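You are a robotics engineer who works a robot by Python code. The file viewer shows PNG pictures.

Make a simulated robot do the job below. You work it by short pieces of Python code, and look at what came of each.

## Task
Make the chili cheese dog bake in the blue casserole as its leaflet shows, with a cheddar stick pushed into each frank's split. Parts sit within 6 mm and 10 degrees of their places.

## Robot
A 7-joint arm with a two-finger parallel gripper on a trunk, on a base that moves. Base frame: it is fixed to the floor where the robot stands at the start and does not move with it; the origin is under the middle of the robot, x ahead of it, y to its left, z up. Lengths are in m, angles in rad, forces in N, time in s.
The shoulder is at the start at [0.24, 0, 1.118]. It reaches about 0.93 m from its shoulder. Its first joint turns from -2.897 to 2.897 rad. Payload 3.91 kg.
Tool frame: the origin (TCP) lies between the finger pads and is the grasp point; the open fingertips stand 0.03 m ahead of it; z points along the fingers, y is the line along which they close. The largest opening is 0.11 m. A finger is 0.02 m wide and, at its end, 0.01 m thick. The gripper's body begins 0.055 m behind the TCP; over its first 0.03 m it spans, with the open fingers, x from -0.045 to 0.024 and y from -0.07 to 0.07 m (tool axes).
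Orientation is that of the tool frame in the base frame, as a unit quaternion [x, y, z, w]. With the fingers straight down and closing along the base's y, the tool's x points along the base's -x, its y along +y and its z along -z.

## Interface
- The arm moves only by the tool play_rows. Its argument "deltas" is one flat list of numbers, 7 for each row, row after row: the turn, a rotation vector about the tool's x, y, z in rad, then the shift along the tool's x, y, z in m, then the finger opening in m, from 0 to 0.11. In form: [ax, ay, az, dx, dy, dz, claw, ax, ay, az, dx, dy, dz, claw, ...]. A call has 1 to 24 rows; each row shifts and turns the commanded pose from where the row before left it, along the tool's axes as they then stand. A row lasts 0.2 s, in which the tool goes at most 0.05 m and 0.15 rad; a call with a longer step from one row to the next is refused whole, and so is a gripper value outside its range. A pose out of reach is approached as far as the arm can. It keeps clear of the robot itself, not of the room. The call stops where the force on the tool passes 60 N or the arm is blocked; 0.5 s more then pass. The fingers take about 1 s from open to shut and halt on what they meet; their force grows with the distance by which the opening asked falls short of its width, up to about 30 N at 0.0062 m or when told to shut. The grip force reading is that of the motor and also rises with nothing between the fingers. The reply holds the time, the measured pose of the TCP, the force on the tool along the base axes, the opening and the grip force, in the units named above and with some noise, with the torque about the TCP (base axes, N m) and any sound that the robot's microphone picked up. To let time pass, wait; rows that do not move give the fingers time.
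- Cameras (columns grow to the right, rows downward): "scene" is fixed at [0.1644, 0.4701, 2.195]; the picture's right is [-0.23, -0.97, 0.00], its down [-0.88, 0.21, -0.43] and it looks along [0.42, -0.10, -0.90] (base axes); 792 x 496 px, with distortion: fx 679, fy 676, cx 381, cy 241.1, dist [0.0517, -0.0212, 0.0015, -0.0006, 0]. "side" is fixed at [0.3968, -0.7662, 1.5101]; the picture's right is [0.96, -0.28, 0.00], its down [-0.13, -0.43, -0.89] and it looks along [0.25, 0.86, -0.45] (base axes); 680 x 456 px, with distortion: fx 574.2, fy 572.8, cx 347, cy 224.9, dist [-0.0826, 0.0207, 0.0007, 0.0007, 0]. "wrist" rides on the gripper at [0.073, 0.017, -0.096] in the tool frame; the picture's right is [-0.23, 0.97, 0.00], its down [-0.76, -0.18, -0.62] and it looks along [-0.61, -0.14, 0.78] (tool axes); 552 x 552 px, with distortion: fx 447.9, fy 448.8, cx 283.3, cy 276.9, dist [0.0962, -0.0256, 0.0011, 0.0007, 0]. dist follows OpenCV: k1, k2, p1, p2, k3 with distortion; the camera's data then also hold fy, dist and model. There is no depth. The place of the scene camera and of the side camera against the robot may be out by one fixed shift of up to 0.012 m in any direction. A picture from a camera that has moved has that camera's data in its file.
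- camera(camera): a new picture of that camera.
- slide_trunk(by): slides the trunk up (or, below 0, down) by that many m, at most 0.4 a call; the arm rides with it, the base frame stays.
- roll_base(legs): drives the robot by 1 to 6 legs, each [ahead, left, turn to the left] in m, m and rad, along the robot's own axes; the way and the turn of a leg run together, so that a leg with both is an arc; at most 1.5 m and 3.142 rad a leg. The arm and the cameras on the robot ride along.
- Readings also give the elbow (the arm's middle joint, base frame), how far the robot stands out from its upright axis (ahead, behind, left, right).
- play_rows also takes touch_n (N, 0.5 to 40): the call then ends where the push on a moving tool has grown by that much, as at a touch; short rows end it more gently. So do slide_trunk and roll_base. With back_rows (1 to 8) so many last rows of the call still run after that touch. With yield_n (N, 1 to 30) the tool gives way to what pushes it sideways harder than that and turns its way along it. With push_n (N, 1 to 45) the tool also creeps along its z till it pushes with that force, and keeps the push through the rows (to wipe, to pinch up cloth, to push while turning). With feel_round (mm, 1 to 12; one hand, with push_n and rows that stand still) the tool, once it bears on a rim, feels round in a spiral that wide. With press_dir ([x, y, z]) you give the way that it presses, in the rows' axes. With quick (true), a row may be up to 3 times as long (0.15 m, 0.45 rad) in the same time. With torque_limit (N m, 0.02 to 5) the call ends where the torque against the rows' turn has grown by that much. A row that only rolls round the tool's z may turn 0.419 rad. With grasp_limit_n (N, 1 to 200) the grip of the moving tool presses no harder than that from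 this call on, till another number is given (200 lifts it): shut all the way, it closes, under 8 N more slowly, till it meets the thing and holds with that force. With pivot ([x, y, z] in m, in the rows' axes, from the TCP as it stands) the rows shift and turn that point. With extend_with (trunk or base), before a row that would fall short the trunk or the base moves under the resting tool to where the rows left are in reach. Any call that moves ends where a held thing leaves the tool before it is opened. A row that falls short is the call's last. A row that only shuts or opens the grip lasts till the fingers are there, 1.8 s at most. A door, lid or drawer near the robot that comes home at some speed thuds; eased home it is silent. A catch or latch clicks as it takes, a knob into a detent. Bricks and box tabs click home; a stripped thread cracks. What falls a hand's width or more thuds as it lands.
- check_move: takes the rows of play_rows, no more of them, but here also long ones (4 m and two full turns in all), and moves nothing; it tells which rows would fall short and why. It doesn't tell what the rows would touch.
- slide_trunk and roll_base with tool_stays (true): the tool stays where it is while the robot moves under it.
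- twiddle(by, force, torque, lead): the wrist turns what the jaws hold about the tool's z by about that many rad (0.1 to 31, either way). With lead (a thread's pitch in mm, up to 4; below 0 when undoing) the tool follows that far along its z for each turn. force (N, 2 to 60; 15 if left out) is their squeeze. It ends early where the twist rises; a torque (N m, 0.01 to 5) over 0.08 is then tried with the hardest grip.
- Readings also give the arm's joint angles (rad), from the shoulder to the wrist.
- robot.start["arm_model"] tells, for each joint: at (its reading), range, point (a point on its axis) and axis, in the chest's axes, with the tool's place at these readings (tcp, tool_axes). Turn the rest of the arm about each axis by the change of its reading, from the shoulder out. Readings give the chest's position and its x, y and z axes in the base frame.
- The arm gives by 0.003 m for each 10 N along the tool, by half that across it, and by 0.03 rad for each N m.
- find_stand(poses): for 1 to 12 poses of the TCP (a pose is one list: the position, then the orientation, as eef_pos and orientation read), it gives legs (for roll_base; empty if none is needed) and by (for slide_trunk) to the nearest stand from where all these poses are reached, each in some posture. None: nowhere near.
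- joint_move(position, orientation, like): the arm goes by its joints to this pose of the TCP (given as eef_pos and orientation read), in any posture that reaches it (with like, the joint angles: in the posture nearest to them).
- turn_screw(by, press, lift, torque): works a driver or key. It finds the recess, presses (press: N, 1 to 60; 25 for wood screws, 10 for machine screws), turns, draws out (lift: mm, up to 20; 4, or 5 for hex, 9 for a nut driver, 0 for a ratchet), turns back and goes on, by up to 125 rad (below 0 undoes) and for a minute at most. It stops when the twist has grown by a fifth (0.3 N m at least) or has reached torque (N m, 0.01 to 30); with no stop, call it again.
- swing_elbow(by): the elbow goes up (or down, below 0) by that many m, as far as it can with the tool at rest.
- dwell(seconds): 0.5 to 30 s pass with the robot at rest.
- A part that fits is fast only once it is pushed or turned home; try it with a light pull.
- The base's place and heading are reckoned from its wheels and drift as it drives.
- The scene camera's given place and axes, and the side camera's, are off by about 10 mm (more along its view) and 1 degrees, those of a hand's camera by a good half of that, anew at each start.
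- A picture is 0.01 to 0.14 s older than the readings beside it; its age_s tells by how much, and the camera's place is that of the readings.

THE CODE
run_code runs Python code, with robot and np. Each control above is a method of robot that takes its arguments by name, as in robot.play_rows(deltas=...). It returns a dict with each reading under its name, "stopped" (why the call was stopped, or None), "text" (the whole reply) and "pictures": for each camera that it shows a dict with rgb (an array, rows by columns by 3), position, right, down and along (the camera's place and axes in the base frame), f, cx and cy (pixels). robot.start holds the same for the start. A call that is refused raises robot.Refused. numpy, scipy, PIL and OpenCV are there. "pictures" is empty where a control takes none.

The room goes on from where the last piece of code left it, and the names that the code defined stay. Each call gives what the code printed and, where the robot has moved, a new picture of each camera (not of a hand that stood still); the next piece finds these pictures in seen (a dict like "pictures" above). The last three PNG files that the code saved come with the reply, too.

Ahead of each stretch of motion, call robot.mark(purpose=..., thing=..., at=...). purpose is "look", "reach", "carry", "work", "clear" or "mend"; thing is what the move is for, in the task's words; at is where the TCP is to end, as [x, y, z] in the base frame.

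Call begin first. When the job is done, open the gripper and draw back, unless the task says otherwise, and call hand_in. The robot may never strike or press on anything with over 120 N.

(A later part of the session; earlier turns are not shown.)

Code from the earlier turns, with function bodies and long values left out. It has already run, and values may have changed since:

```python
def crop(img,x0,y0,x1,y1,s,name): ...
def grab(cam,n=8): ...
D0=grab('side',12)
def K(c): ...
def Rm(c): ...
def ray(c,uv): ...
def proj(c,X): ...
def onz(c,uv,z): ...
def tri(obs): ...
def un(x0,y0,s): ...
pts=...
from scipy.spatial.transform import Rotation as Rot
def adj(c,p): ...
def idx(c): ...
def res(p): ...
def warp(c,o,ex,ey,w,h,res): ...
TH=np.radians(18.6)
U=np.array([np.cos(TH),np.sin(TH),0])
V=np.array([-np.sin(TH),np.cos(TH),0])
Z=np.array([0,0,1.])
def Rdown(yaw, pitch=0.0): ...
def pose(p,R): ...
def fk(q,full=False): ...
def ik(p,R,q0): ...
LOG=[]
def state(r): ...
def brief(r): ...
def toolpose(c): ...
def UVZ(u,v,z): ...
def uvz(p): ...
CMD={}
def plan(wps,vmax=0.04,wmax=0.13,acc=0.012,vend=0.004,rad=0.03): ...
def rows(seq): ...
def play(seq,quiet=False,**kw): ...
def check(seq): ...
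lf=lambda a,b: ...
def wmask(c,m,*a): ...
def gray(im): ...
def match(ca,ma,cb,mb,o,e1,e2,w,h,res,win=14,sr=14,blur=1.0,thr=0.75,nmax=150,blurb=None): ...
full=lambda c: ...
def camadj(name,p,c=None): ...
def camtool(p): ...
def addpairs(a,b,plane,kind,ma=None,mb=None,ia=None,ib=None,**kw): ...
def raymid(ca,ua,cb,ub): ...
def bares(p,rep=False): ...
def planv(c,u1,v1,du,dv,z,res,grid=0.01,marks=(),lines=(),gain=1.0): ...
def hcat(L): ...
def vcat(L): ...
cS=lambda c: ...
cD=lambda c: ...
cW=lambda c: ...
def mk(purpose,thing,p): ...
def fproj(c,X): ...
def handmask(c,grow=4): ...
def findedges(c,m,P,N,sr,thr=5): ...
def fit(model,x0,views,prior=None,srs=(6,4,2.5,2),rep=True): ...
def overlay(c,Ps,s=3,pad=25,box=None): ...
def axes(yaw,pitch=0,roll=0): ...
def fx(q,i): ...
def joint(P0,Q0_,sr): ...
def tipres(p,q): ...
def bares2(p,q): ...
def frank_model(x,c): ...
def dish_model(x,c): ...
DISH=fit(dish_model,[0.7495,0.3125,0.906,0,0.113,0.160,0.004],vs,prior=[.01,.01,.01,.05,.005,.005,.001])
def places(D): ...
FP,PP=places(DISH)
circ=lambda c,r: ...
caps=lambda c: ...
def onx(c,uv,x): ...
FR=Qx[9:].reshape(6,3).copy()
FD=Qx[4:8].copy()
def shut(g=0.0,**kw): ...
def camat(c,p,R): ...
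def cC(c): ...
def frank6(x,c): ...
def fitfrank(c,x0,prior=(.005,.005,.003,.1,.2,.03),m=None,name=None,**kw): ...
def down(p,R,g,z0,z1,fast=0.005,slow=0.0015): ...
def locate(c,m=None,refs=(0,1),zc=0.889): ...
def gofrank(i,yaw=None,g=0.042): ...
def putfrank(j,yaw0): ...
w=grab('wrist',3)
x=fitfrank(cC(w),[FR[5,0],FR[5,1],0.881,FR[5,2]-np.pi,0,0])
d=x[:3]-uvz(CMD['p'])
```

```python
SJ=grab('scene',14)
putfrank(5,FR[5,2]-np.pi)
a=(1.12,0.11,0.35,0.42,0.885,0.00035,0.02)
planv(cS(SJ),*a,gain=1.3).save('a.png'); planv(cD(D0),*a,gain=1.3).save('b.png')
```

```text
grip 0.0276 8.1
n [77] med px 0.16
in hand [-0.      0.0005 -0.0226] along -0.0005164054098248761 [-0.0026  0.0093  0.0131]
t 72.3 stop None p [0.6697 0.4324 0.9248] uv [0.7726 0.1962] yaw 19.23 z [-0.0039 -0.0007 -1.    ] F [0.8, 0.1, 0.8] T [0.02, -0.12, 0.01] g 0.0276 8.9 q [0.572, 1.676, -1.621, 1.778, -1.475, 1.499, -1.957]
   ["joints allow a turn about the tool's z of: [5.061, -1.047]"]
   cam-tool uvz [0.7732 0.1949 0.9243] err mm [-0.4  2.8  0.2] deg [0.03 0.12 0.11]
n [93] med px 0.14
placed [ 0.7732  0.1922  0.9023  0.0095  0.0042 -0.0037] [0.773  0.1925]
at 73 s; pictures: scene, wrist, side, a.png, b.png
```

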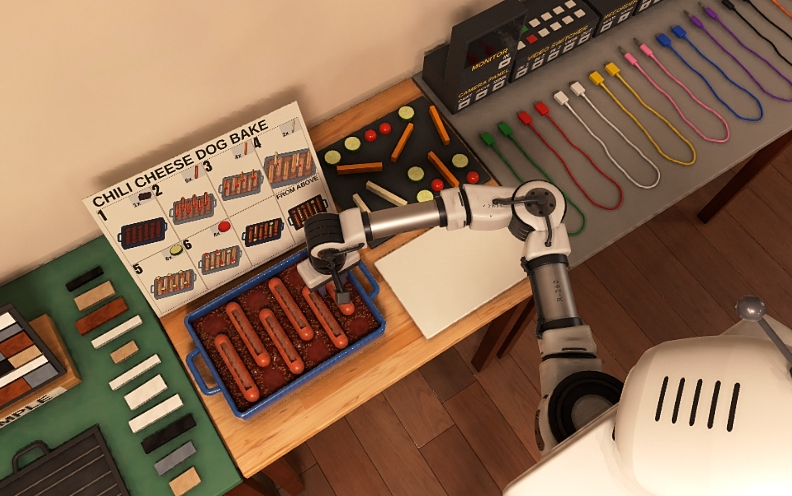

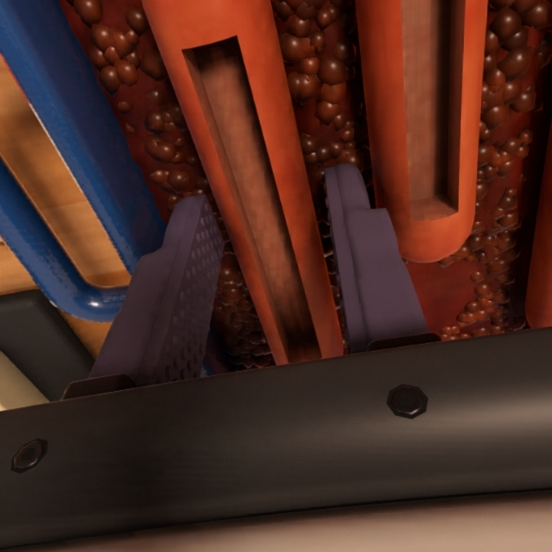

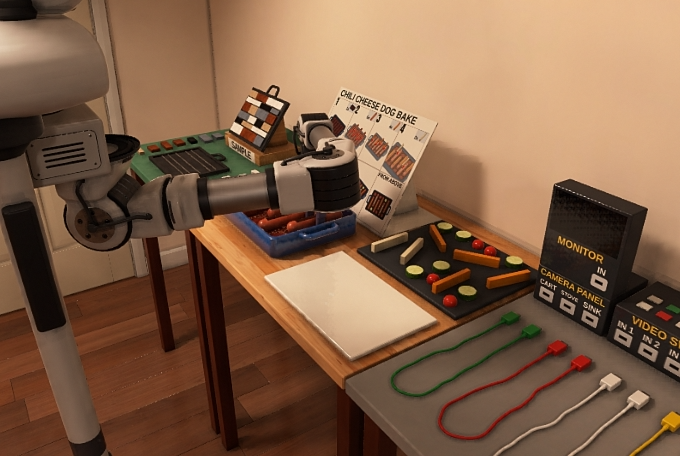

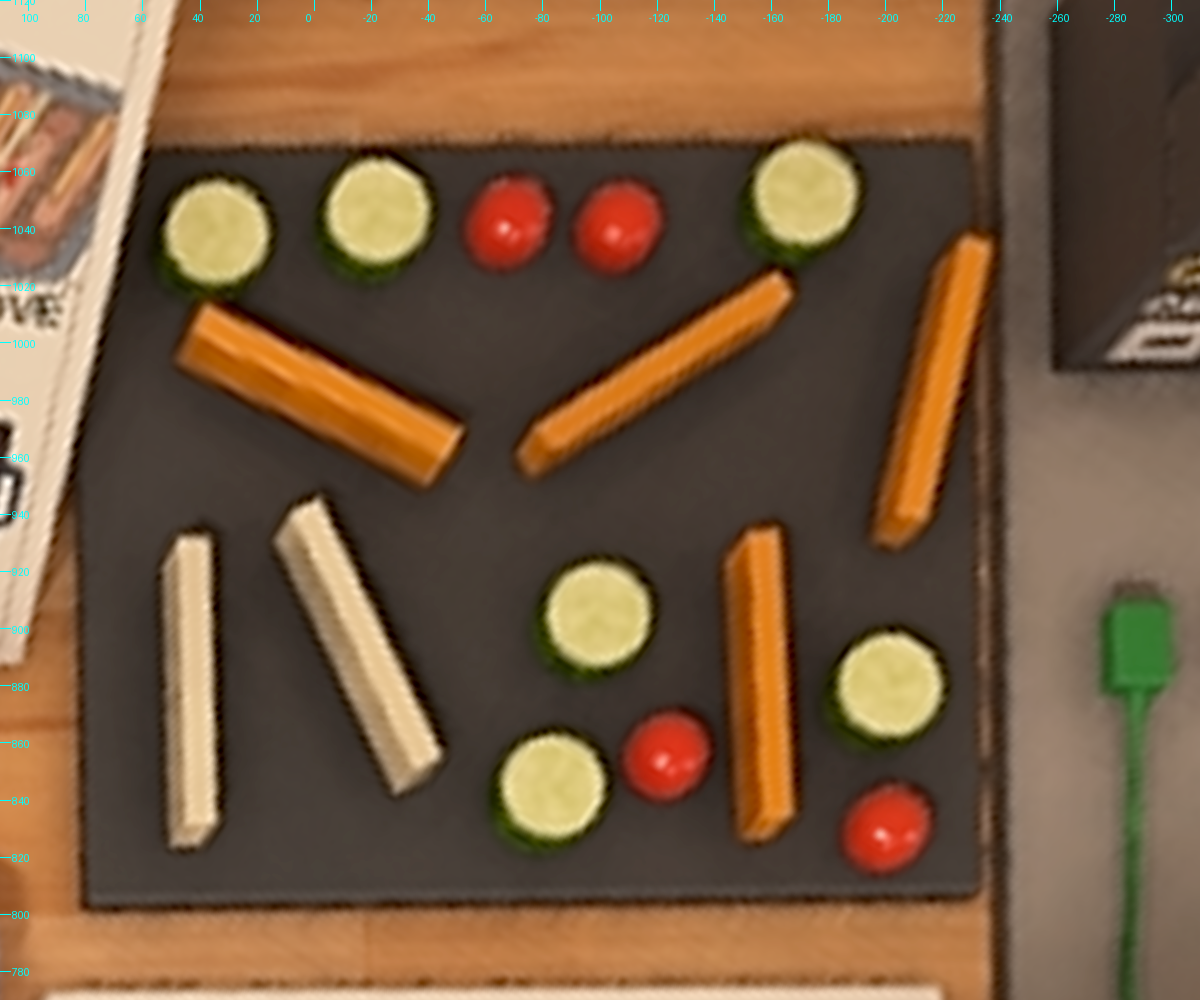

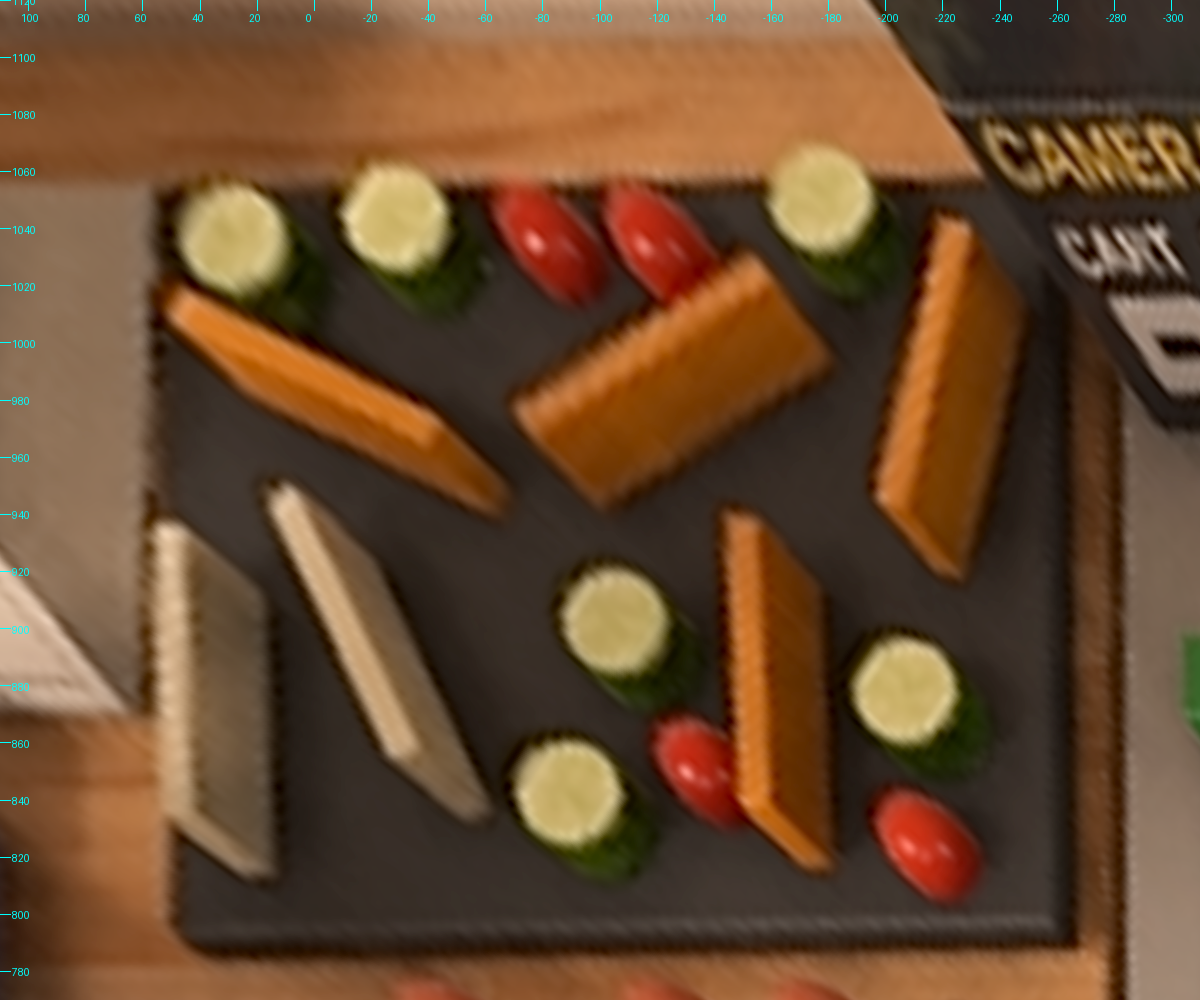

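```python
def box_model(x,c,inner=True):
    u,v,zt,yaw,roll,pit,hl,hw,H=x; a,b,w=axes(yaw,pit,roll).T; o=UVZ(u,v,zt)-w*H/2; A=[a,b,w]; h=[hl,hw,H/2]; P=[];T=[]
    if not hasattr(box_model,'vis') or box_model.vis is None: pass
    for i in range(3):
        j,k=(i+1)%3,(i+2)%3; n=[26,6,7][i]
        for sj in(-1,1):
            for sk in(-1,1):
                ce=o+A[j]*sj*h[j]+A[k]*sk*h[k]; P.append(ce+np.outer(np.linspace(-1,1,n)*(h[i]-0.002),A[i])); T.append(np.tile(A[i],(n,1)))
    return np.vstack(P),np.vstack(T)
def box_vis(x,c,sil=False):
    u,v,zt,yaw,roll,pit,hl,hw,H=x; a,b,w=axes(yaw,pit,roll).T; o=UVZ(u,v,zt)-w*H/2; A=[a,b,w]; h=[hl,hw,H/2]; out=[]; e=c['position']-o
    for i in range(3):
        j,k=(i+1)%3,(i+2)%3; n=[26,6,7][i]
        for sj in(-1,1):
            for sk in(-1,1):
                fj=sj*e@A[j]>h[j]; fk_=sk*e@A[k]>h[k]; out+=[(fj!=fk_) if sil else (fj or fk_)]*n
    return np.array(out)
def fitbox(x0,views,prior,sil=False,**kw):
    vis={id(c):box_vis(x0,c,sil) for c,m in views}
    def mod(x,c): P,T=box_model(x,c); return P[vis[id(c)]],T[vis[id(c)]]
    fitbox.mod=mod
    return fit(mod,x0,views,prior=prior,**kw)
cs,cd=cS(SJ),cD(D0)
ST0={'w1':(0.884,0.041,-0.02),'w2':(0.899,-0.0185,0.44),'o1':(0.991,-0.006,1.09),'o2':(0.996,-0.120,-1.0),'o3':(0.887,-0.158,0.05),'o4':(0.991,-0.219,-0.25)}
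ST={}; Ps=[[],[]]
for k,(u,v,y) in ST0.items():
    x=fitbox([u-0.001,v+0.001,0.889,y,0,0,0.05,0.0055,0.02],[(cs,None),(cd,None)],[.005,.005,.005,.1,1e-4,1e-4,.003,.002,.004],sil=True); ST[k]=x; print(k,x)
    Ps[0].append(fitbox.mod(x,cs)[0]); Ps[1].append(fitbox.mod(x,cd)[0])
def cyl_model(x,c):
    u,v,zt,r,H=x; o=UVZ(u,v,zt); e=c['position']-o; a0=np.arctan2(e[1],e[0]); P=[];T=[]
    for t,z in [(np.linspace(1.7,2*np.pi-1.7,22),0),(np.linspace(-1.3,1.3,16),-H),(np.linspace(-1.3,1.3,16),0)]:
        t=t+a0; P.append(o+r*np.c_[np.cos(t),np.sin(t),0*t]+z*Z); T.append(np.c_[-np.sin(t),np.cos(t),0*t])
    return np.vstack(P),np.vstack(T)
def sph_model(x,c):
    u,v,z,r=x; o=UVZ(u,v,z); e=c['position']-o; D=np.linalg.norm(e); e/=D; f1=np.cross(e,U+0.1*V); f1/=np.linalg.norm(f1); f2=np.cross(e,f1); ph=np.linspace(0,2*np.pi,36,endpoint=False); c2=r/D
    return o+r*(e*c2+np.sqrt(1-c2*c2)*(np.outer(np.cos(ph),f1)+np.outer(np.sin(ph),f2))),np.outer(-np.sin(ph),f1)+np.outer(np.cos(ph),f2)
PK={};TM={}
for k,(u,v) in dict(p1=(1.040,0.033),p2=(1.047,-0.023),p3=(1.054,-0.173),p4=(0.882,-0.202),p5=(0.906,-0.100),p6=(0.846,-0.085)).items():
    x=fit(cyl_model,[u+0.001,v-0.001,0.882,0.018,0.011],[(cs,None),(cd,None)],prior=[.005,.005,.005,.003,.003],srs=(4,2)); PK[k]=x; print(k,x)
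    Ps[0].append(cyl_model(x,cs)[0]); Ps[1].append(cyl_model(x,cd)[0])
for k,(u,v) in dict(t1=(1.044,-0.070),t2=(1.043,-0.108),t3=(0.857,-0.125),t4=(0.832,-0.202)).items():
    x=fit(sph_model,[u,v,0.880,0.014],[(cs,None),(cd,None)],prior=[.005,.005,.005,.003],srs=(4,2)); TM[k]=x; print(k,x)
    Ps[0].append(sph_model(x,cs)[0]); Ps[1].append(sph_model(x,cd)[0])
overlay(cs,Ps[0],s=7,pad=8).save('a.png'); overlay(cd,Ps[1],s=8,pad=8).save('b.png')
ms=un(380,0,5); md=un(480,160,5)
for k,o in dict(mTFL=[(cs,ms(437,212)),(cd,md(372,122))],mBFL=[(cs,ms(365,572)),(cd,md(268,685))],mTBL=[(cs,ms(364,133)),(cd,md(450,95))],mTFR=[(cs,ms(742,50)),(cd,md(762,275))],
   lTR=[(cs,pts['lTR'][0][1]),(cd,pts['lTR'][1][1])],lBR=[(cs,pts['lBR'][0][1]),(cd,pts['lBR'][1][1])],lTL=[(cs,pts['lTL'][0][1]),(cd,pts['lTL'][1][1])],bNR=[(cs,pts['bNR'][0][1]),(cd,pts['bNR'][1][1])]).items():
    X,e=tri(o); print(k,uvz(X),e)
WK=grab('wrist',6); crop(WK['rgb'].clip(0,255),150,0,500,400,3.5,'c.png')
```

```text
n [78, 78] med px 0.05
w1 [0.88   0.0425 0.89   0.0196 0.     0.     0.0496 0.0053 0.0199]
n [78, 78] med px 0.05
w2 [ 0.8963 -0.0165  0.8904  0.442  -0.      0.      0.0491  0.0052  0.0207]
n [78, 78] med px 0.1
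o1 [ 0.9847 -0.0027  0.8899  1.1089  0.      0.      0.0498  0.0056  0.0191]
n [78, 78] med px 0.07
o2 [ 0.9933 -0.1198  0.8905 -1.0003  0.     -0.      0.0494  0.0032  0.0219]
n [78, 78] med px 0.06
o3 [ 0.8825 -0.1575  0.8903  0.0443  0.     -0.      0.0497  0.0052  0.0202]
n [78, 78] med px 0.08
o4 [ 0.9857 -0.2183  0.8905 -0.234   0.     -0.      0.0494  0.0051  0.0204]
n [54, 54] med px 0.06
p1 [1.0407 0.0332 0.8818 0.0176 0.0001]
n [41, 53] med px 0.09
p2 [ 1.0484 -0.0234  0.8815  0.0176  0.0121]
n [54, 54] med px 0.1
p3 [ 1.0547 -0.1734  0.8816  0.0175 -0.    ]
n [54, 54] med px 0.07
p4 [ 0.882  -0.203   0.8816  0.0176 -0.    ]
n [54, 54] med px 0.05
p5 [ 0.9067 -0.1007  0.8815  0.0177  0.0001]
n [40, 53] med px 0.06
p6 [ 0.8465 -0.0847  0.8816  0.0177  0.013 ]
n [36, 29] med px 0.14
t1 [ 1.0444 -0.0693  0.8812  0.0127]
n [36, 26] med px 0.13
t2 [ 1.0444 -0.1086  0.8794  0.0128]
n [36, 20] med px 0.1
t3 [ 0.8575 -0.1248  0.8807  0.0129]
n [36, 25] med px 0.09
t4 [ 0.8325 -0.2029  0.879   0.0127]
mTFL [ 1.0026 -0.2732  1.1069] [array([ 0. , -0.2]), array([-0.2,  0.2])]
mBFL [ 1.0043 -0.2731  0.8594] [array([ 0. , -0.1]), array([-0.1,  0.1])]
mTBL [ 1.0516 -0.2718  1.1067] [array([ 0. , -0.1]), array([-0.1,  0.1])]
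mTFR [ 1.0048 -0.4293  1.1073] [array([ 0. , -0.2]), array([-0.2,  0.2])]
lTR [1.0478 0.0943 1.1231] [array([0. , 0.1]), array([ 0.1, -0. ])]
lBR [0.8983 0.0982 0.8629] [array([0. , 0.1]), array([ 0.1, -0. ])]
lTL [1.0596 0.5135 1.1228] [array([0. , 0.2]), array([ 0.1, -0. ])]
bNR [ 0.8165 -0.241   0.8661] [array([0., 0.]), array([0., 0.])]
at 73 s; pictures: a.png, b.png, c.png
```

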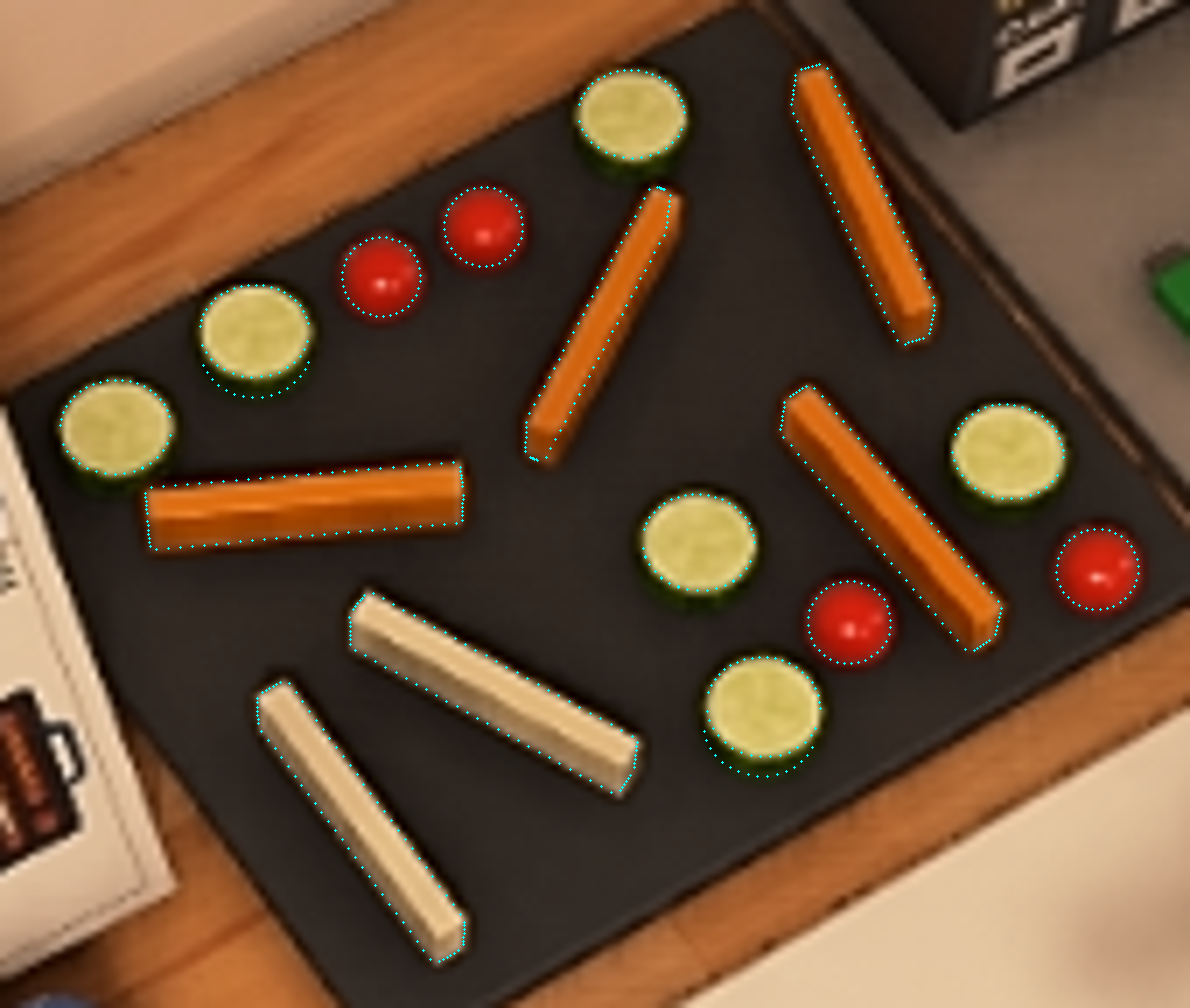

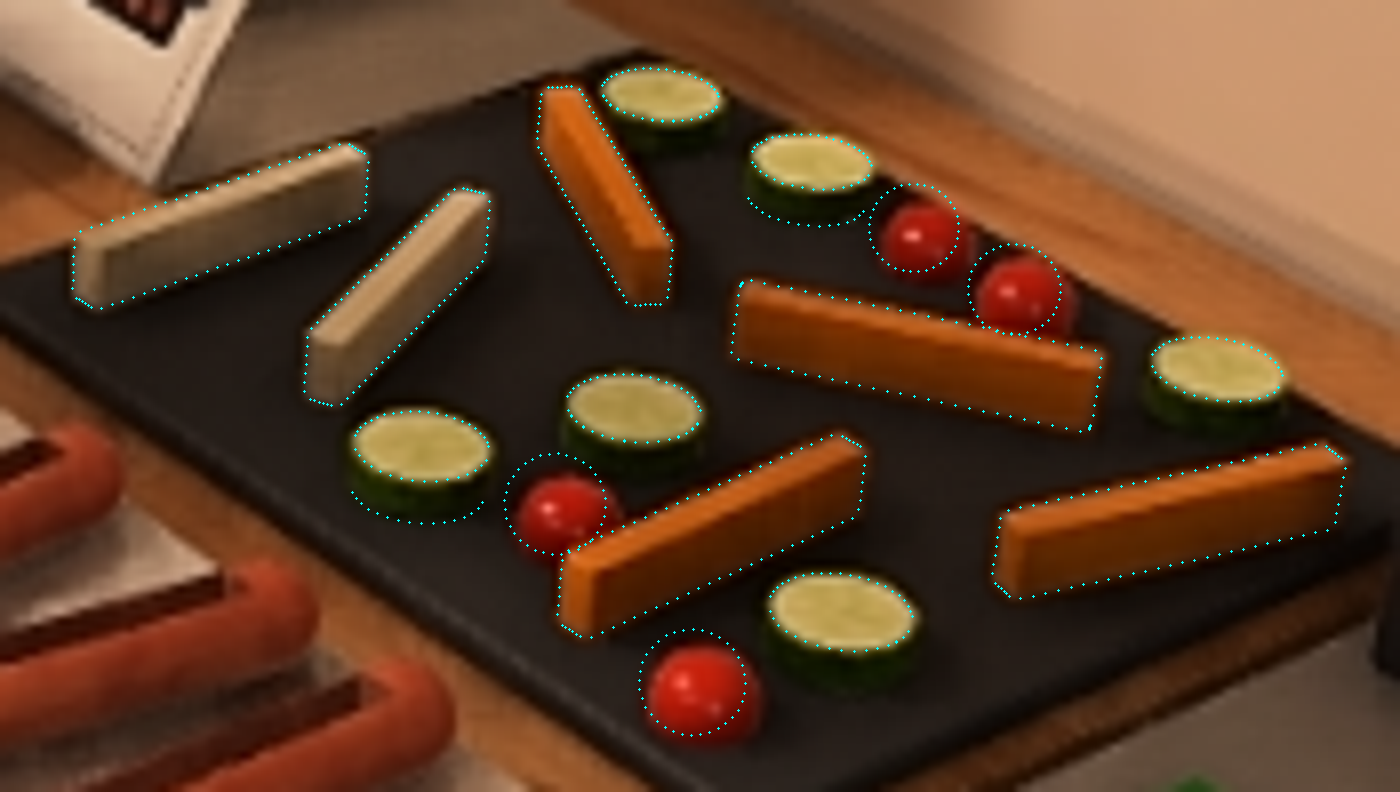

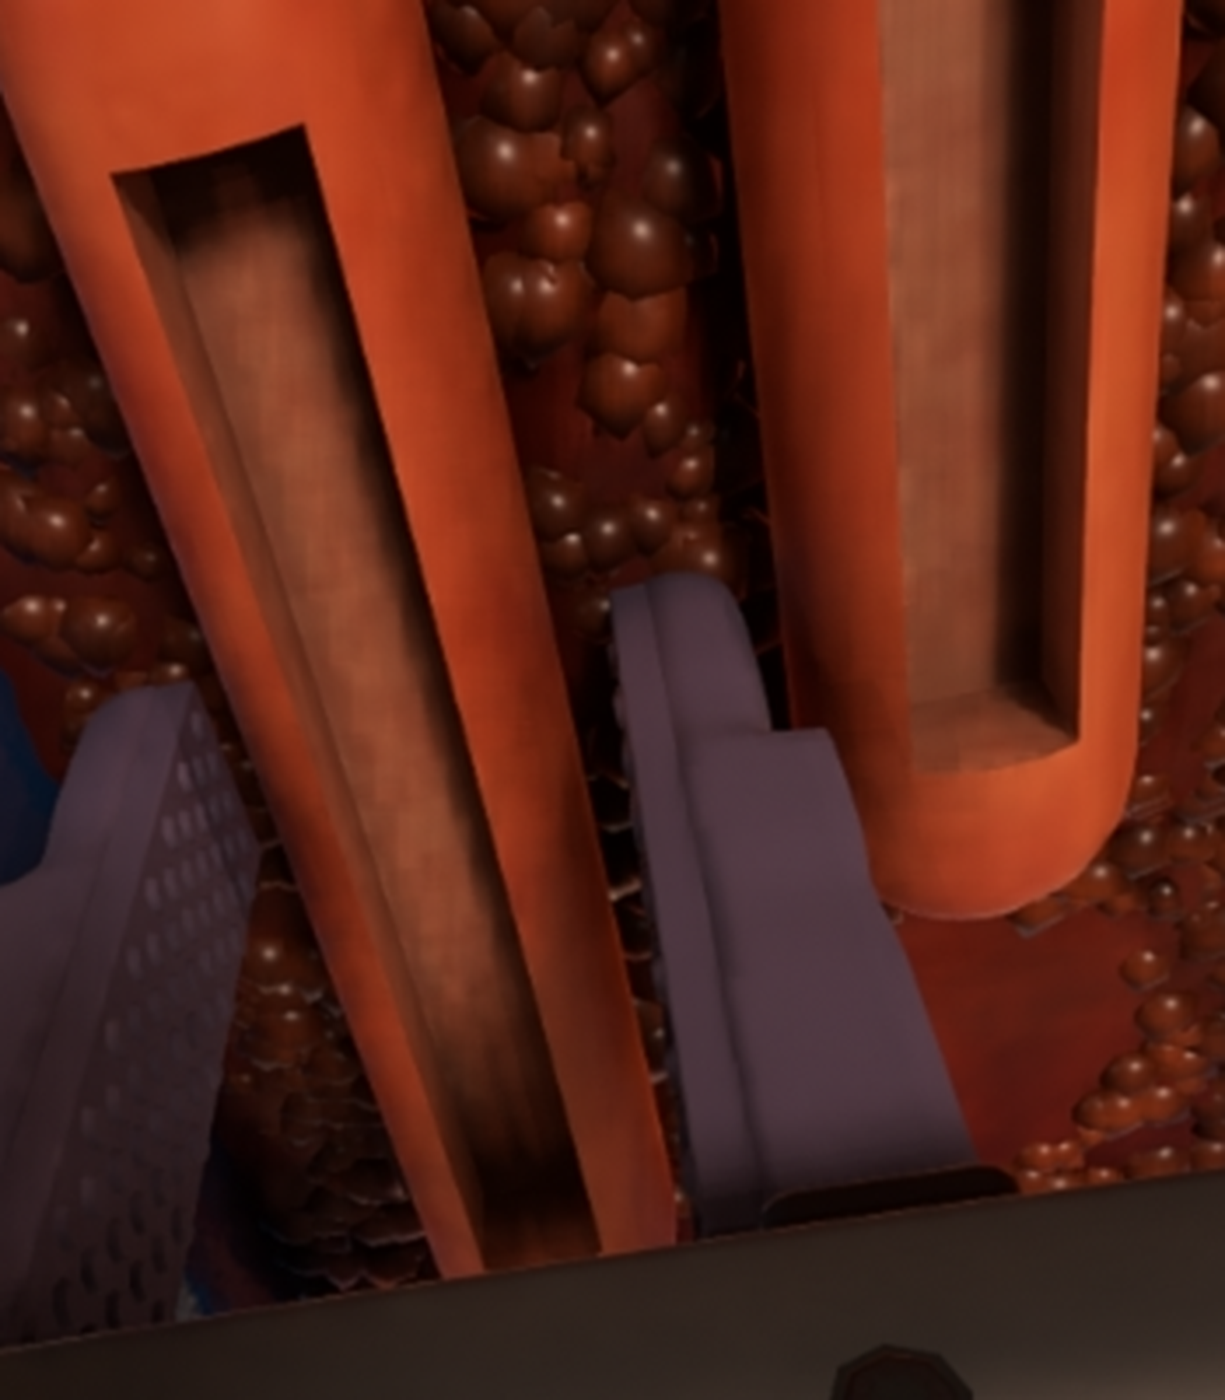

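```python
c=cC(WK); k=un(150,0,3.5)
def onplane(c,uv,o,n):
    d=ray(c,uv); t=((o-c['position'])@n)/(d@n); return c['position']+d*t[:,None]
x6=fitfrank(c,[FP[5,0],FP[5,1],0.9015,DISH[3],0,0]); x5=fitfrank(c,[FP[4,0],FP[4,1],0.9015,DISH[3],0,0],prior=(.005,.005,.0005,.1,.2,.003)); print(x6,x5)
for x,L,sg in [(x6,[(113,175),(180,260),(300,620),(440,1060),(480,1195)],-1),(x5,[(1078,740),(1042,688),(1047,400),(1052,100),(1096,200)],1)]:
    A=axes(x[3],x[5],x[4]); o=UVZ(*x[:3]); print((onplane(c,[k(*q) for q in L],o+sg*A[:,1]*FD[3],A[:,1])-o)@A)
A=axes(x5[3]); o=UVZ(*x5[:3]); print((onplane(c,[k(*q) for q in [(1078,740),(1042,688),(912,708),(915,775)]],o+A[:,0]*FD[2],A[:,0])-o)@A)
r=robot.dwell if False else None
qn=np.array([0.572,1.676,-1.621,1.778,-1.475,1.499,-1.957])
def ikw(p,R,q0,bu,bv):
    B=bu*U+bv*V; Rb=Rot.from_euler('z',TH).as_matrix(); ch=B+Rb@np.array([0.14,0,1.115])
    q,e=ik(Rb.T@(np.array(p)-ch),Rb.T@R,q0); return q,e,uvz(ch+(Rb@fk(q,True)[2][[3,5]].T).T)
for bu,bv in [(0.17,0.04),(0.17,0.0),(0.15,0.0)]:
    print(bu,bv)
    for nm,p,y,pt in [('o4',(0.975,-0.216,0.914),-0.234,0.3),('o3',(0.8825,-0.1575,0.914),0.044,0),('o2',(0.993,-0.12,0.914),-1.0,0),('o1',(0.985,-0.003,0.914),1.109-np.pi,0),('w2',(0.896,-0.0165,0.914),0.44,0),('p3',(1.055,-0.173,0.90),0,0),('p3',(1.055,-0.173,0.97),-0.5,0),('pk6',(0.67,0.192,0.92),0,0),('pk6',(0.67,0.192,0.99),0,0)]:
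        q,e,el=ikw(UVZ(*p),Rdown(TH+y,pt),qn,bu,bv); print(nm,np.round(q,2),round(e,2),np.round(el,2).tolist())
```

```text
n [93] med px 0.14
n [44] med px 0.25
[ 0.7732  0.1922  0.9023  0.0095  0.0042 -0.0035] [ 0.7231  0.2411  0.8991  0.0055 -0.2364 -0.0003]
[[-0.0526 -0.0063  0.011 ]
 [-0.045  -0.0063  0.0008]
 [-0.0168 -0.0063  0.0001]
 [ 0.032  -0.0063  0.0015]
 [ 0.0502 -0.0063  0.0033]]
[[ 0.0599  0.0063  0.0037]
 [ 0.0577  0.0063 -0.0023]
 [ 0.0317  0.0063 -0.0021]
 [ 0.0108  0.0063 -0.0023]
 [ 0.0162  0.0063  0.0038]]
[[ 0.053   0.004   0.0124]
 [ 0.053   0.0036  0.0037]
 [ 0.053  -0.0068  0.0028]
 [ 0.053  -0.0087  0.0129]]
0.17 0.04
o4 [ 1.22  1.65 -1.67  1.56 -1.66  1.23 -2.54] 0.0 [[0.57, -0.29, 1.14], [0.92, -0.2, 1.11]]
o3 [ 1.28  1.66 -1.63  1.76 -1.49  1.49 -2.7 ] 0.0 [[0.55, -0.29, 1.15], [0.88, -0.16, 1.12]]
o2 [ 0.94  1.66 -1.67  1.36 -1.46  1.49 -1.73] 0.0 [[0.65, -0.23, 1.14], [0.99, -0.12, 1.12]]
o1 [ 0.81  1.71 -1.72  1.49 -1.41  1.44 -0.45] 0.0 [[0.68, -0.19, 1.16], [0.98, -0.0, 1.12]]
w2 [ 1.04  1.66 -1.63  1.85 -1.5   1.49 -2.77] 0.0 [[0.62, -0.25, 1.14], [0.9, -0.02, 1.12]]
p3 [ 0.8   1.57 -1.6   0.97 -1.57  1.54 -2.95] 0.99 [[0.69, -0.19, 1.11], [1.05, -0.17, 1.11]]
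p3 [ 0.76  1.69 -1.62  0.88 -1.45  1.61 -2.52] 0.0 [[0.69, -0.18, 1.16], [1.05, -0.17, 1.17]]
pk6 [ 0.71  1.7  -1.58  2.48 -1.5   1.46 -1.38] 0.0 [[0.7, -0.17, 1.16], [0.67, 0.19, 1.13]]
pk6 [ 0.74  1.81 -1.38  2.45 -1.27  1.51 -1.42] 0.0 [[0.69, -0.17, 1.21], [0.67, 0.19, 1.19]]
0.17 0.0
o4 [ 1.19  1.66 -1.67  1.63 -1.68  1.23 -2.43] 0.0 [[0.58, -0.32, 1.14], [0.92, -0.2, 1.11]]
o3 [ 1.23  1.66 -1.63  1.82 -1.5   1.49 -2.6 ] 0.0 [[0.56, -0.33, 1.15], [0.88, -0.16, 1.12]]
o2 [ 0.9   1.66 -1.67  1.4  -1.46  1.49 -1.65] 0.0 [[0.66, -0.26, 1.14], [0.99, -0.12, 1.12]]
o1 [ 0.74  1.72 -1.72  1.5  -1.41  1.44 -0.38] 0.0 [[0.7, -0.22, 1.16], [0.98, -0.0, 1.12]]
w2 [ 0.96  1.66 -1.63  1.86 -1.5   1.49 -2.69] 0.0 [[0.64, -0.27, 1.14], [0.9, -0.02, 1.12]]
p3 [ 0.75  1.6  -1.66  0.99 -1.5   1.51 -2.91] 0.0 [[0.7, -0.22, 1.12], [1.05, -0.17, 1.11]]
p3 [ 0.75  1.69 -1.61  0.97 -1.45  1.61 -2.42] 0.0 [[0.7, -0.22, 1.16], [1.05, -0.17, 1.17]]
pk6 [ 0.57  1.71 -1.59  2.41 -1.49  1.46 -1.31] 0.0 [[0.73, -0.16, 1.16], [0.67, 0.19, 1.13]]
pk6 [ 0.6   1.83 -1.41  2.38 -1.27  1.49 -1.35] 0.0 [[0.72, -0.17, 1.21], [0.67, 0.19, 1.19]]
0.15 0.0
o4 [ 1.14  1.66 -1.67  1.55 -1.67  1.23 -2.46] 0.0 [[0.57, -0.31, 1.14], [0.92, -0.2, 1.11]]
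o3 [ 1.18  1.66 -1.64  1.74 -1.49  1.49 -2.63] 0.0 [[0.56, -0.32, 1.14], [0.88, -0.16, 1.12]]
o2 [ 0.85  1.65 -1.67  1.31 -1.46  1.5  -1.69] 0.0 [[0.65, -0.25, 1.14], [0.99, -0.12, 1.12]]
o1 [ 0.7   1.7  -1.72  1.41 -1.42  1.45 -0.42] 0.0 [[0.69, -0.2, 1.16], [0.98, -0.0, 1.12]]
w2 [ 0.92  1.65 -1.63  1.79 -1.5   1.5  -2.72] 0.0 [[0.63, -0.27, 1.14], [0.9, -0.02, 1.12]]
p3 [ 0.69  1.56 -1.59  0.87 -1.57  1.55 -2.95] 0.43 [[0.69, -0.2, 1.11], [1.05, -0.17, 1.11]]
p3 [ 0.66  1.69 -1.62  0.81 -1.45  1.62 -2.49] 0.0 [[0.69, -0.19, 1.15], [1.05, -0.17, 1.17]]
pk6 [ 0.58  1.7  -1.59  2.36 -1.49  1.46 -1.37] 0.0 [[0.71, -0.17, 1.16], [0.67, 0.19, 1.13]]
pk6 [ 0.6   1.82 -1.42  2.33 -1.29  1.5  -1.41] 0.0 [[0.7, -0.17, 1.21], [0.67, 0.19, 1.19]]
at 73 s; pictures: none, as the robot has not moved
```

```python
print(uvz(np.mean([l[1][0]-l[2][0] for l in LOG[8:]],0)))
s3=ST['o3']; hv=UVZ(s3[0]-0.008,s3[1],0.972); step=0.11*U-0.03*V; Rg=Rdown(TH+s3[3])
mk('reach','orange cheddar stick',UVZ(s3[0],s3[1],0.913))
up=CMD['p'].copy(); up[2]=0.99
r=play(plan([(up,CMD['R'],0.037),(hv-step,Rg,0.028)],rad=0.035)); b0=np.array(r['robot x, y, heading'])
r=robot.roll_base(legs=[[0.11,-0.03,0.0]]); print(r['text'])
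WL=grab('wrist',6); SL=grab('scene',12); DL=grab('side',12)
p,R=toolpose(WL); print(uvz(p),uvz(hv),np.degrees(Rot.from_matrix(R@Rg.T).as_rotvec()))
```

```text
[-0.      0.0006 -0.0007]
t 76.6 stop None p [0.7657 0.1256 0.9739] uv [ 0.7658 -0.1252] yaw 21.32 z [-0.002  -0.0004 -1.    ] F [-0.4, 0.0, -0.5] T [-0.07, -0.02, 0.0] g 0.0294 0.0 q [1.227, 1.693, -1.513, 1.784, -1.436, 1.602, -2.632]
   ["joints allow a turn about the tool's z of: [5.76, -0.349]"]
   cam-tool uvz [ 0.7669 -0.1262  0.9726] err mm [2.5 1.3 0.6] deg [-0.08  0.11  0.26]
time_s: 78.3
eef_pos: [0.8763, 0.1343, 0.9732]
orientation: [-0.187, 0.982, 0.0, 0.0]
force: [0.6, -0.8, -0.1]
torque: [-0.02, 0.03, -0.01]
grip_width: 0.0287
gripper_force: 0.2
joint angles: [1.227, 1.695, -1.513, 1.785, -1.438, 1.6, -2.63]
elbow: [0.6233, -0.123, 1.1613]
trunk travel left (down, up): [-0.632, 0.051]
robot x, y, heading: [0.1511, 0.0554, 0.321]
stands out: [0.766, 0.34, 0.34, 0.393]
chest position: [0.279, 0.1034, 1.1174]
chest axes: [[0.9481, 0.3181, 0.0003], [-0.3181, 0.9481, -0.0001], [-0.0003, 0.0, 1.0]]
[ 0.8743 -0.1538  0.9715] [ 0.8745 -0.1575  0.972 ] [-0.115   0.0138  0.3892]
at 78 s; pictures: scene, wrist, side
```

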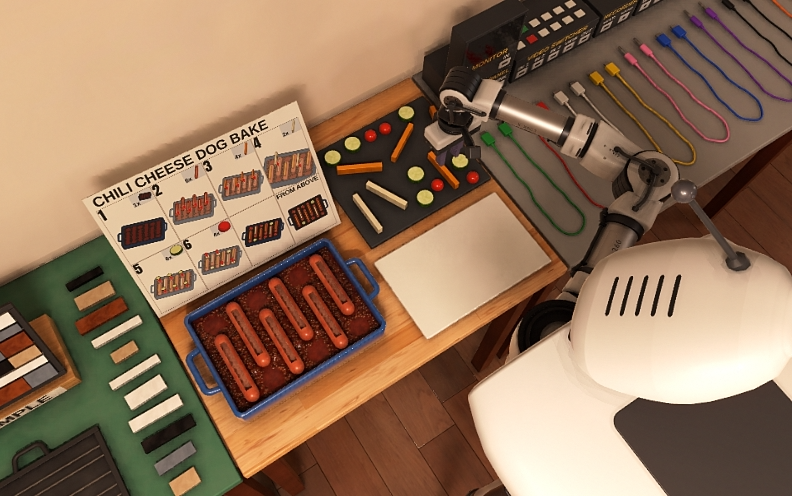

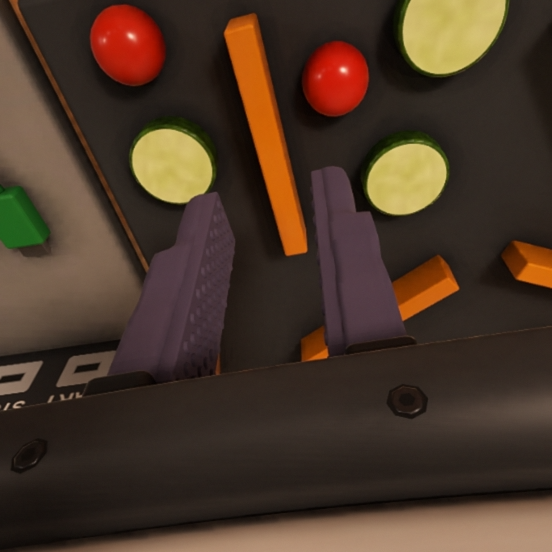

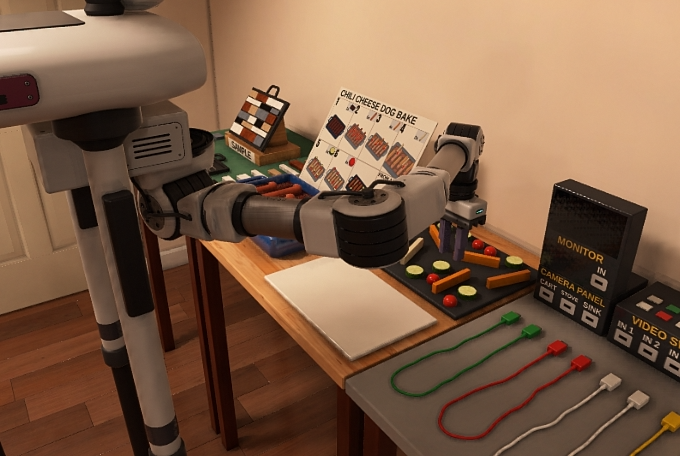

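```python
CMD['p']=UVZ(0.8738,-0.1545,0.972); CMD['R']=Rot.from_euler('z',np.radians(0.2)).as_matrix()@Rg; NLOG=len(LOG)
FK=[]
for j in range(6):
    x=fit(frank6,[FP[j,0],FP[j,1],0.901,DISH[3],0,0],[(cS(SL),None)],prior=[.005,.005,.0001,.1,.2,.0001],rep=False); FK.append(x); print(j+1,x,np.round((x[:2]-FP[j])*1e3,1))
FK=np.array(FK)
c=cC(WL); m=handmask(WL)
x=fitbox(ST['o3'],[(c,m)],[.005,.005,.0003,.1,1e-4,1e-4,.003,.002,.004],srs=(10,6,3,2)); print(x,ST['o3']); P=[fitbox.mod(x,c)[0]]
def disc_model(x,c):
    u,v,z,r=x; t=np.linspace(0,2*np.pi,40,endpoint=False); return UVZ(u,v,z)+r*np.c_[np.cos(t),np.sin(t),0*t],np.c_[-np.sin(t),np.cos(t),0*t]
for k in('p4','p5','p6'):
    y=fit(disc_model,PK[k][:4],[(c,m)],prior=[.005,.005,.0002,.002],srs=(10,6,3,2)); print(k,y,y[:2]-PK[k][:2]); P.append(disc_model(y,c)[0])
for k in('t3','t4'):
    y=fit(sph_model,np.r_[TM[k][:2],0.877,0.014],[(c,m)],prior=[.005,.005,.005,.002],srs=(10,6,3,2)); print(k,y,y[:2]-TM[k][:2]); P.append(sph_model(y,c)[0])
overlay(c,P,s=3,box=(60,0,540,330)).save('a.png')
```

```text
1 [0.7232 0.4332 0.901  0.0127 0.0112 0.    ] [0.2 1. ]
2 [ 0.7708  0.3846  0.901   0.0137 -0.0012  0.    ] [-0.7  0. ]
3 [ 0.7239  0.3369  0.901   0.004  -0.0003  0.    ] [0.  0.8]
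4 [ 0.7716  0.2893  0.901   0.0134 -0.0103  0.    ] [-0.6  0.7]
5 [0.7214 0.2409 0.901  0.0082 0.0077 0.    ] [-3.2  0.8]
6 [0.7727 0.1948 0.901  0.0094 0.008  0.    ] [-0.3  2.3]
n [115] med px 0.07
[ 0.8805 -0.1565  0.8903  0.0457  0.     -0.      0.0498  0.0054  0.0208] [ 0.8825 -0.1575  0.8903  0.0443  0.     -0.      0.0497  0.0052  0.0202]
n [35] med px 0.04
p4 [ 0.88   -0.2021  0.8816  0.0175] [-0.0021  0.001 ]
n [40] med px 0.05
p5 [ 0.9051 -0.0995  0.8815  0.0175] [-0.0016  0.0012]
n [24] med px 0.05
p6 [ 0.8446 -0.0833  0.8816  0.0175] [-0.0019  0.0013]
n [36] med px 0.14
t3 [ 0.8576 -0.1265  0.8767  0.0133] [ 0.0001 -0.0017]
n [36] med px 0.2
t4 [ 0.8322 -0.2032  0.8768  0.0133] [-0.0003 -0.0003]
at 78 s; pictures: a.png
```

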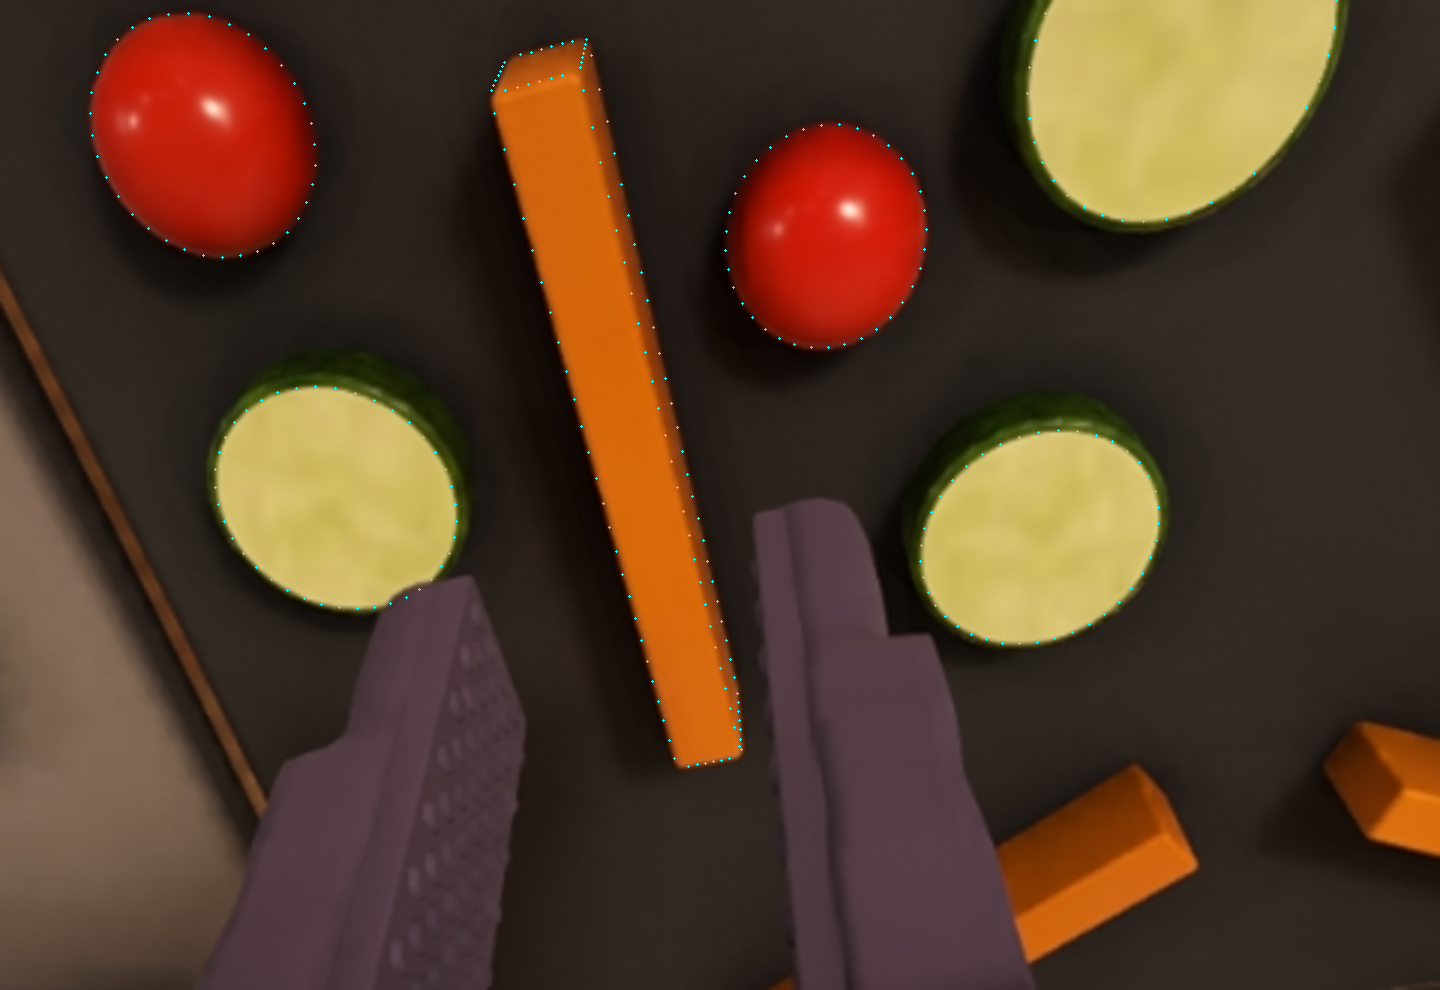

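```python
CMD['p']=CMD['p']+UVZ(0.0019,-0.0011,0)
SD=np.array([0.0499,0.0054,0.021])
pg=UVZ(s3[0],s3[1],0.913); Rg=Rdown(TH+0.045)
r=play(plan([(pg+0.03*Z,Rg,0.024),(pg,Rg,0.023)]))
r=shut(0.0,grasp_limit_n=20)
WM=grab('wrist',4); c=cC(WM); m=handmask(WM)
x=fitbox(np.r_[s3[:2],0.8903,0.045,0,0,SD],[(c,m)],[.005,.005,.003,.1,.02,.03,1e-4,1e-4,1e-4],srs=(8,5,3,2)); print(x,x[:3]-uvz(CMD['p']))
overlay(c,[fitbox.mod(x,c)[0]],s=3,box=(120,0,440,390)).save('a.png')
```

```text
t 79.8 stop None p [0.8836 0.1335 0.9148] uv [ 0.88   -0.1553] yaw 21.56 z [-0.0036 -0.0027 -1.    ] F [-0.2, -0.4, -0.1] T [0.01, -0.02, 0.02] g 0.0256 0.1 q [1.211, 1.623, -1.606, 1.772, -1.525, 1.529, -2.635]
   ["joints allow a turn about the tool's z of: [5.585, -0.349]"]
   cam-tool uvz [ 0.8818 -0.1559  0.9121] err mm [-0.7  1.7 -0.9] deg [0.04 0.22 0.35]
t 81.1 stop None p [0.8848 0.135  0.9137] uv [ 0.8816 -0.1543] yaw 21.56 z [-0.0036 -0.0027 -1.    ] F [0.9, 0.0, -0.9] T [0.0, 0.0, 0.05] g 0.01 17.2 q [1.21, 1.623, -1.606, 1.77, -1.524, 1.529, -2.637]
   ['mean force: [0.12, 0.19, -0.16]', "joints allow a turn about the tool's z of: [5.585, -0.349]"]
   cam-tool uvz [ 0.8813 -0.156   0.9122] err mm [-1.2  1.5 -0.8] deg [-0.13  0.24  0.43]
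n [61] med px 0.12
[ 0.8826 -0.1577  0.8908  0.0376 -0.0068  0.035   0.0499  0.0054  0.021 ] [ 0.0001 -0.0001 -0.0222]
at 81 s; pictures: scene, wrist, side, a.png
```

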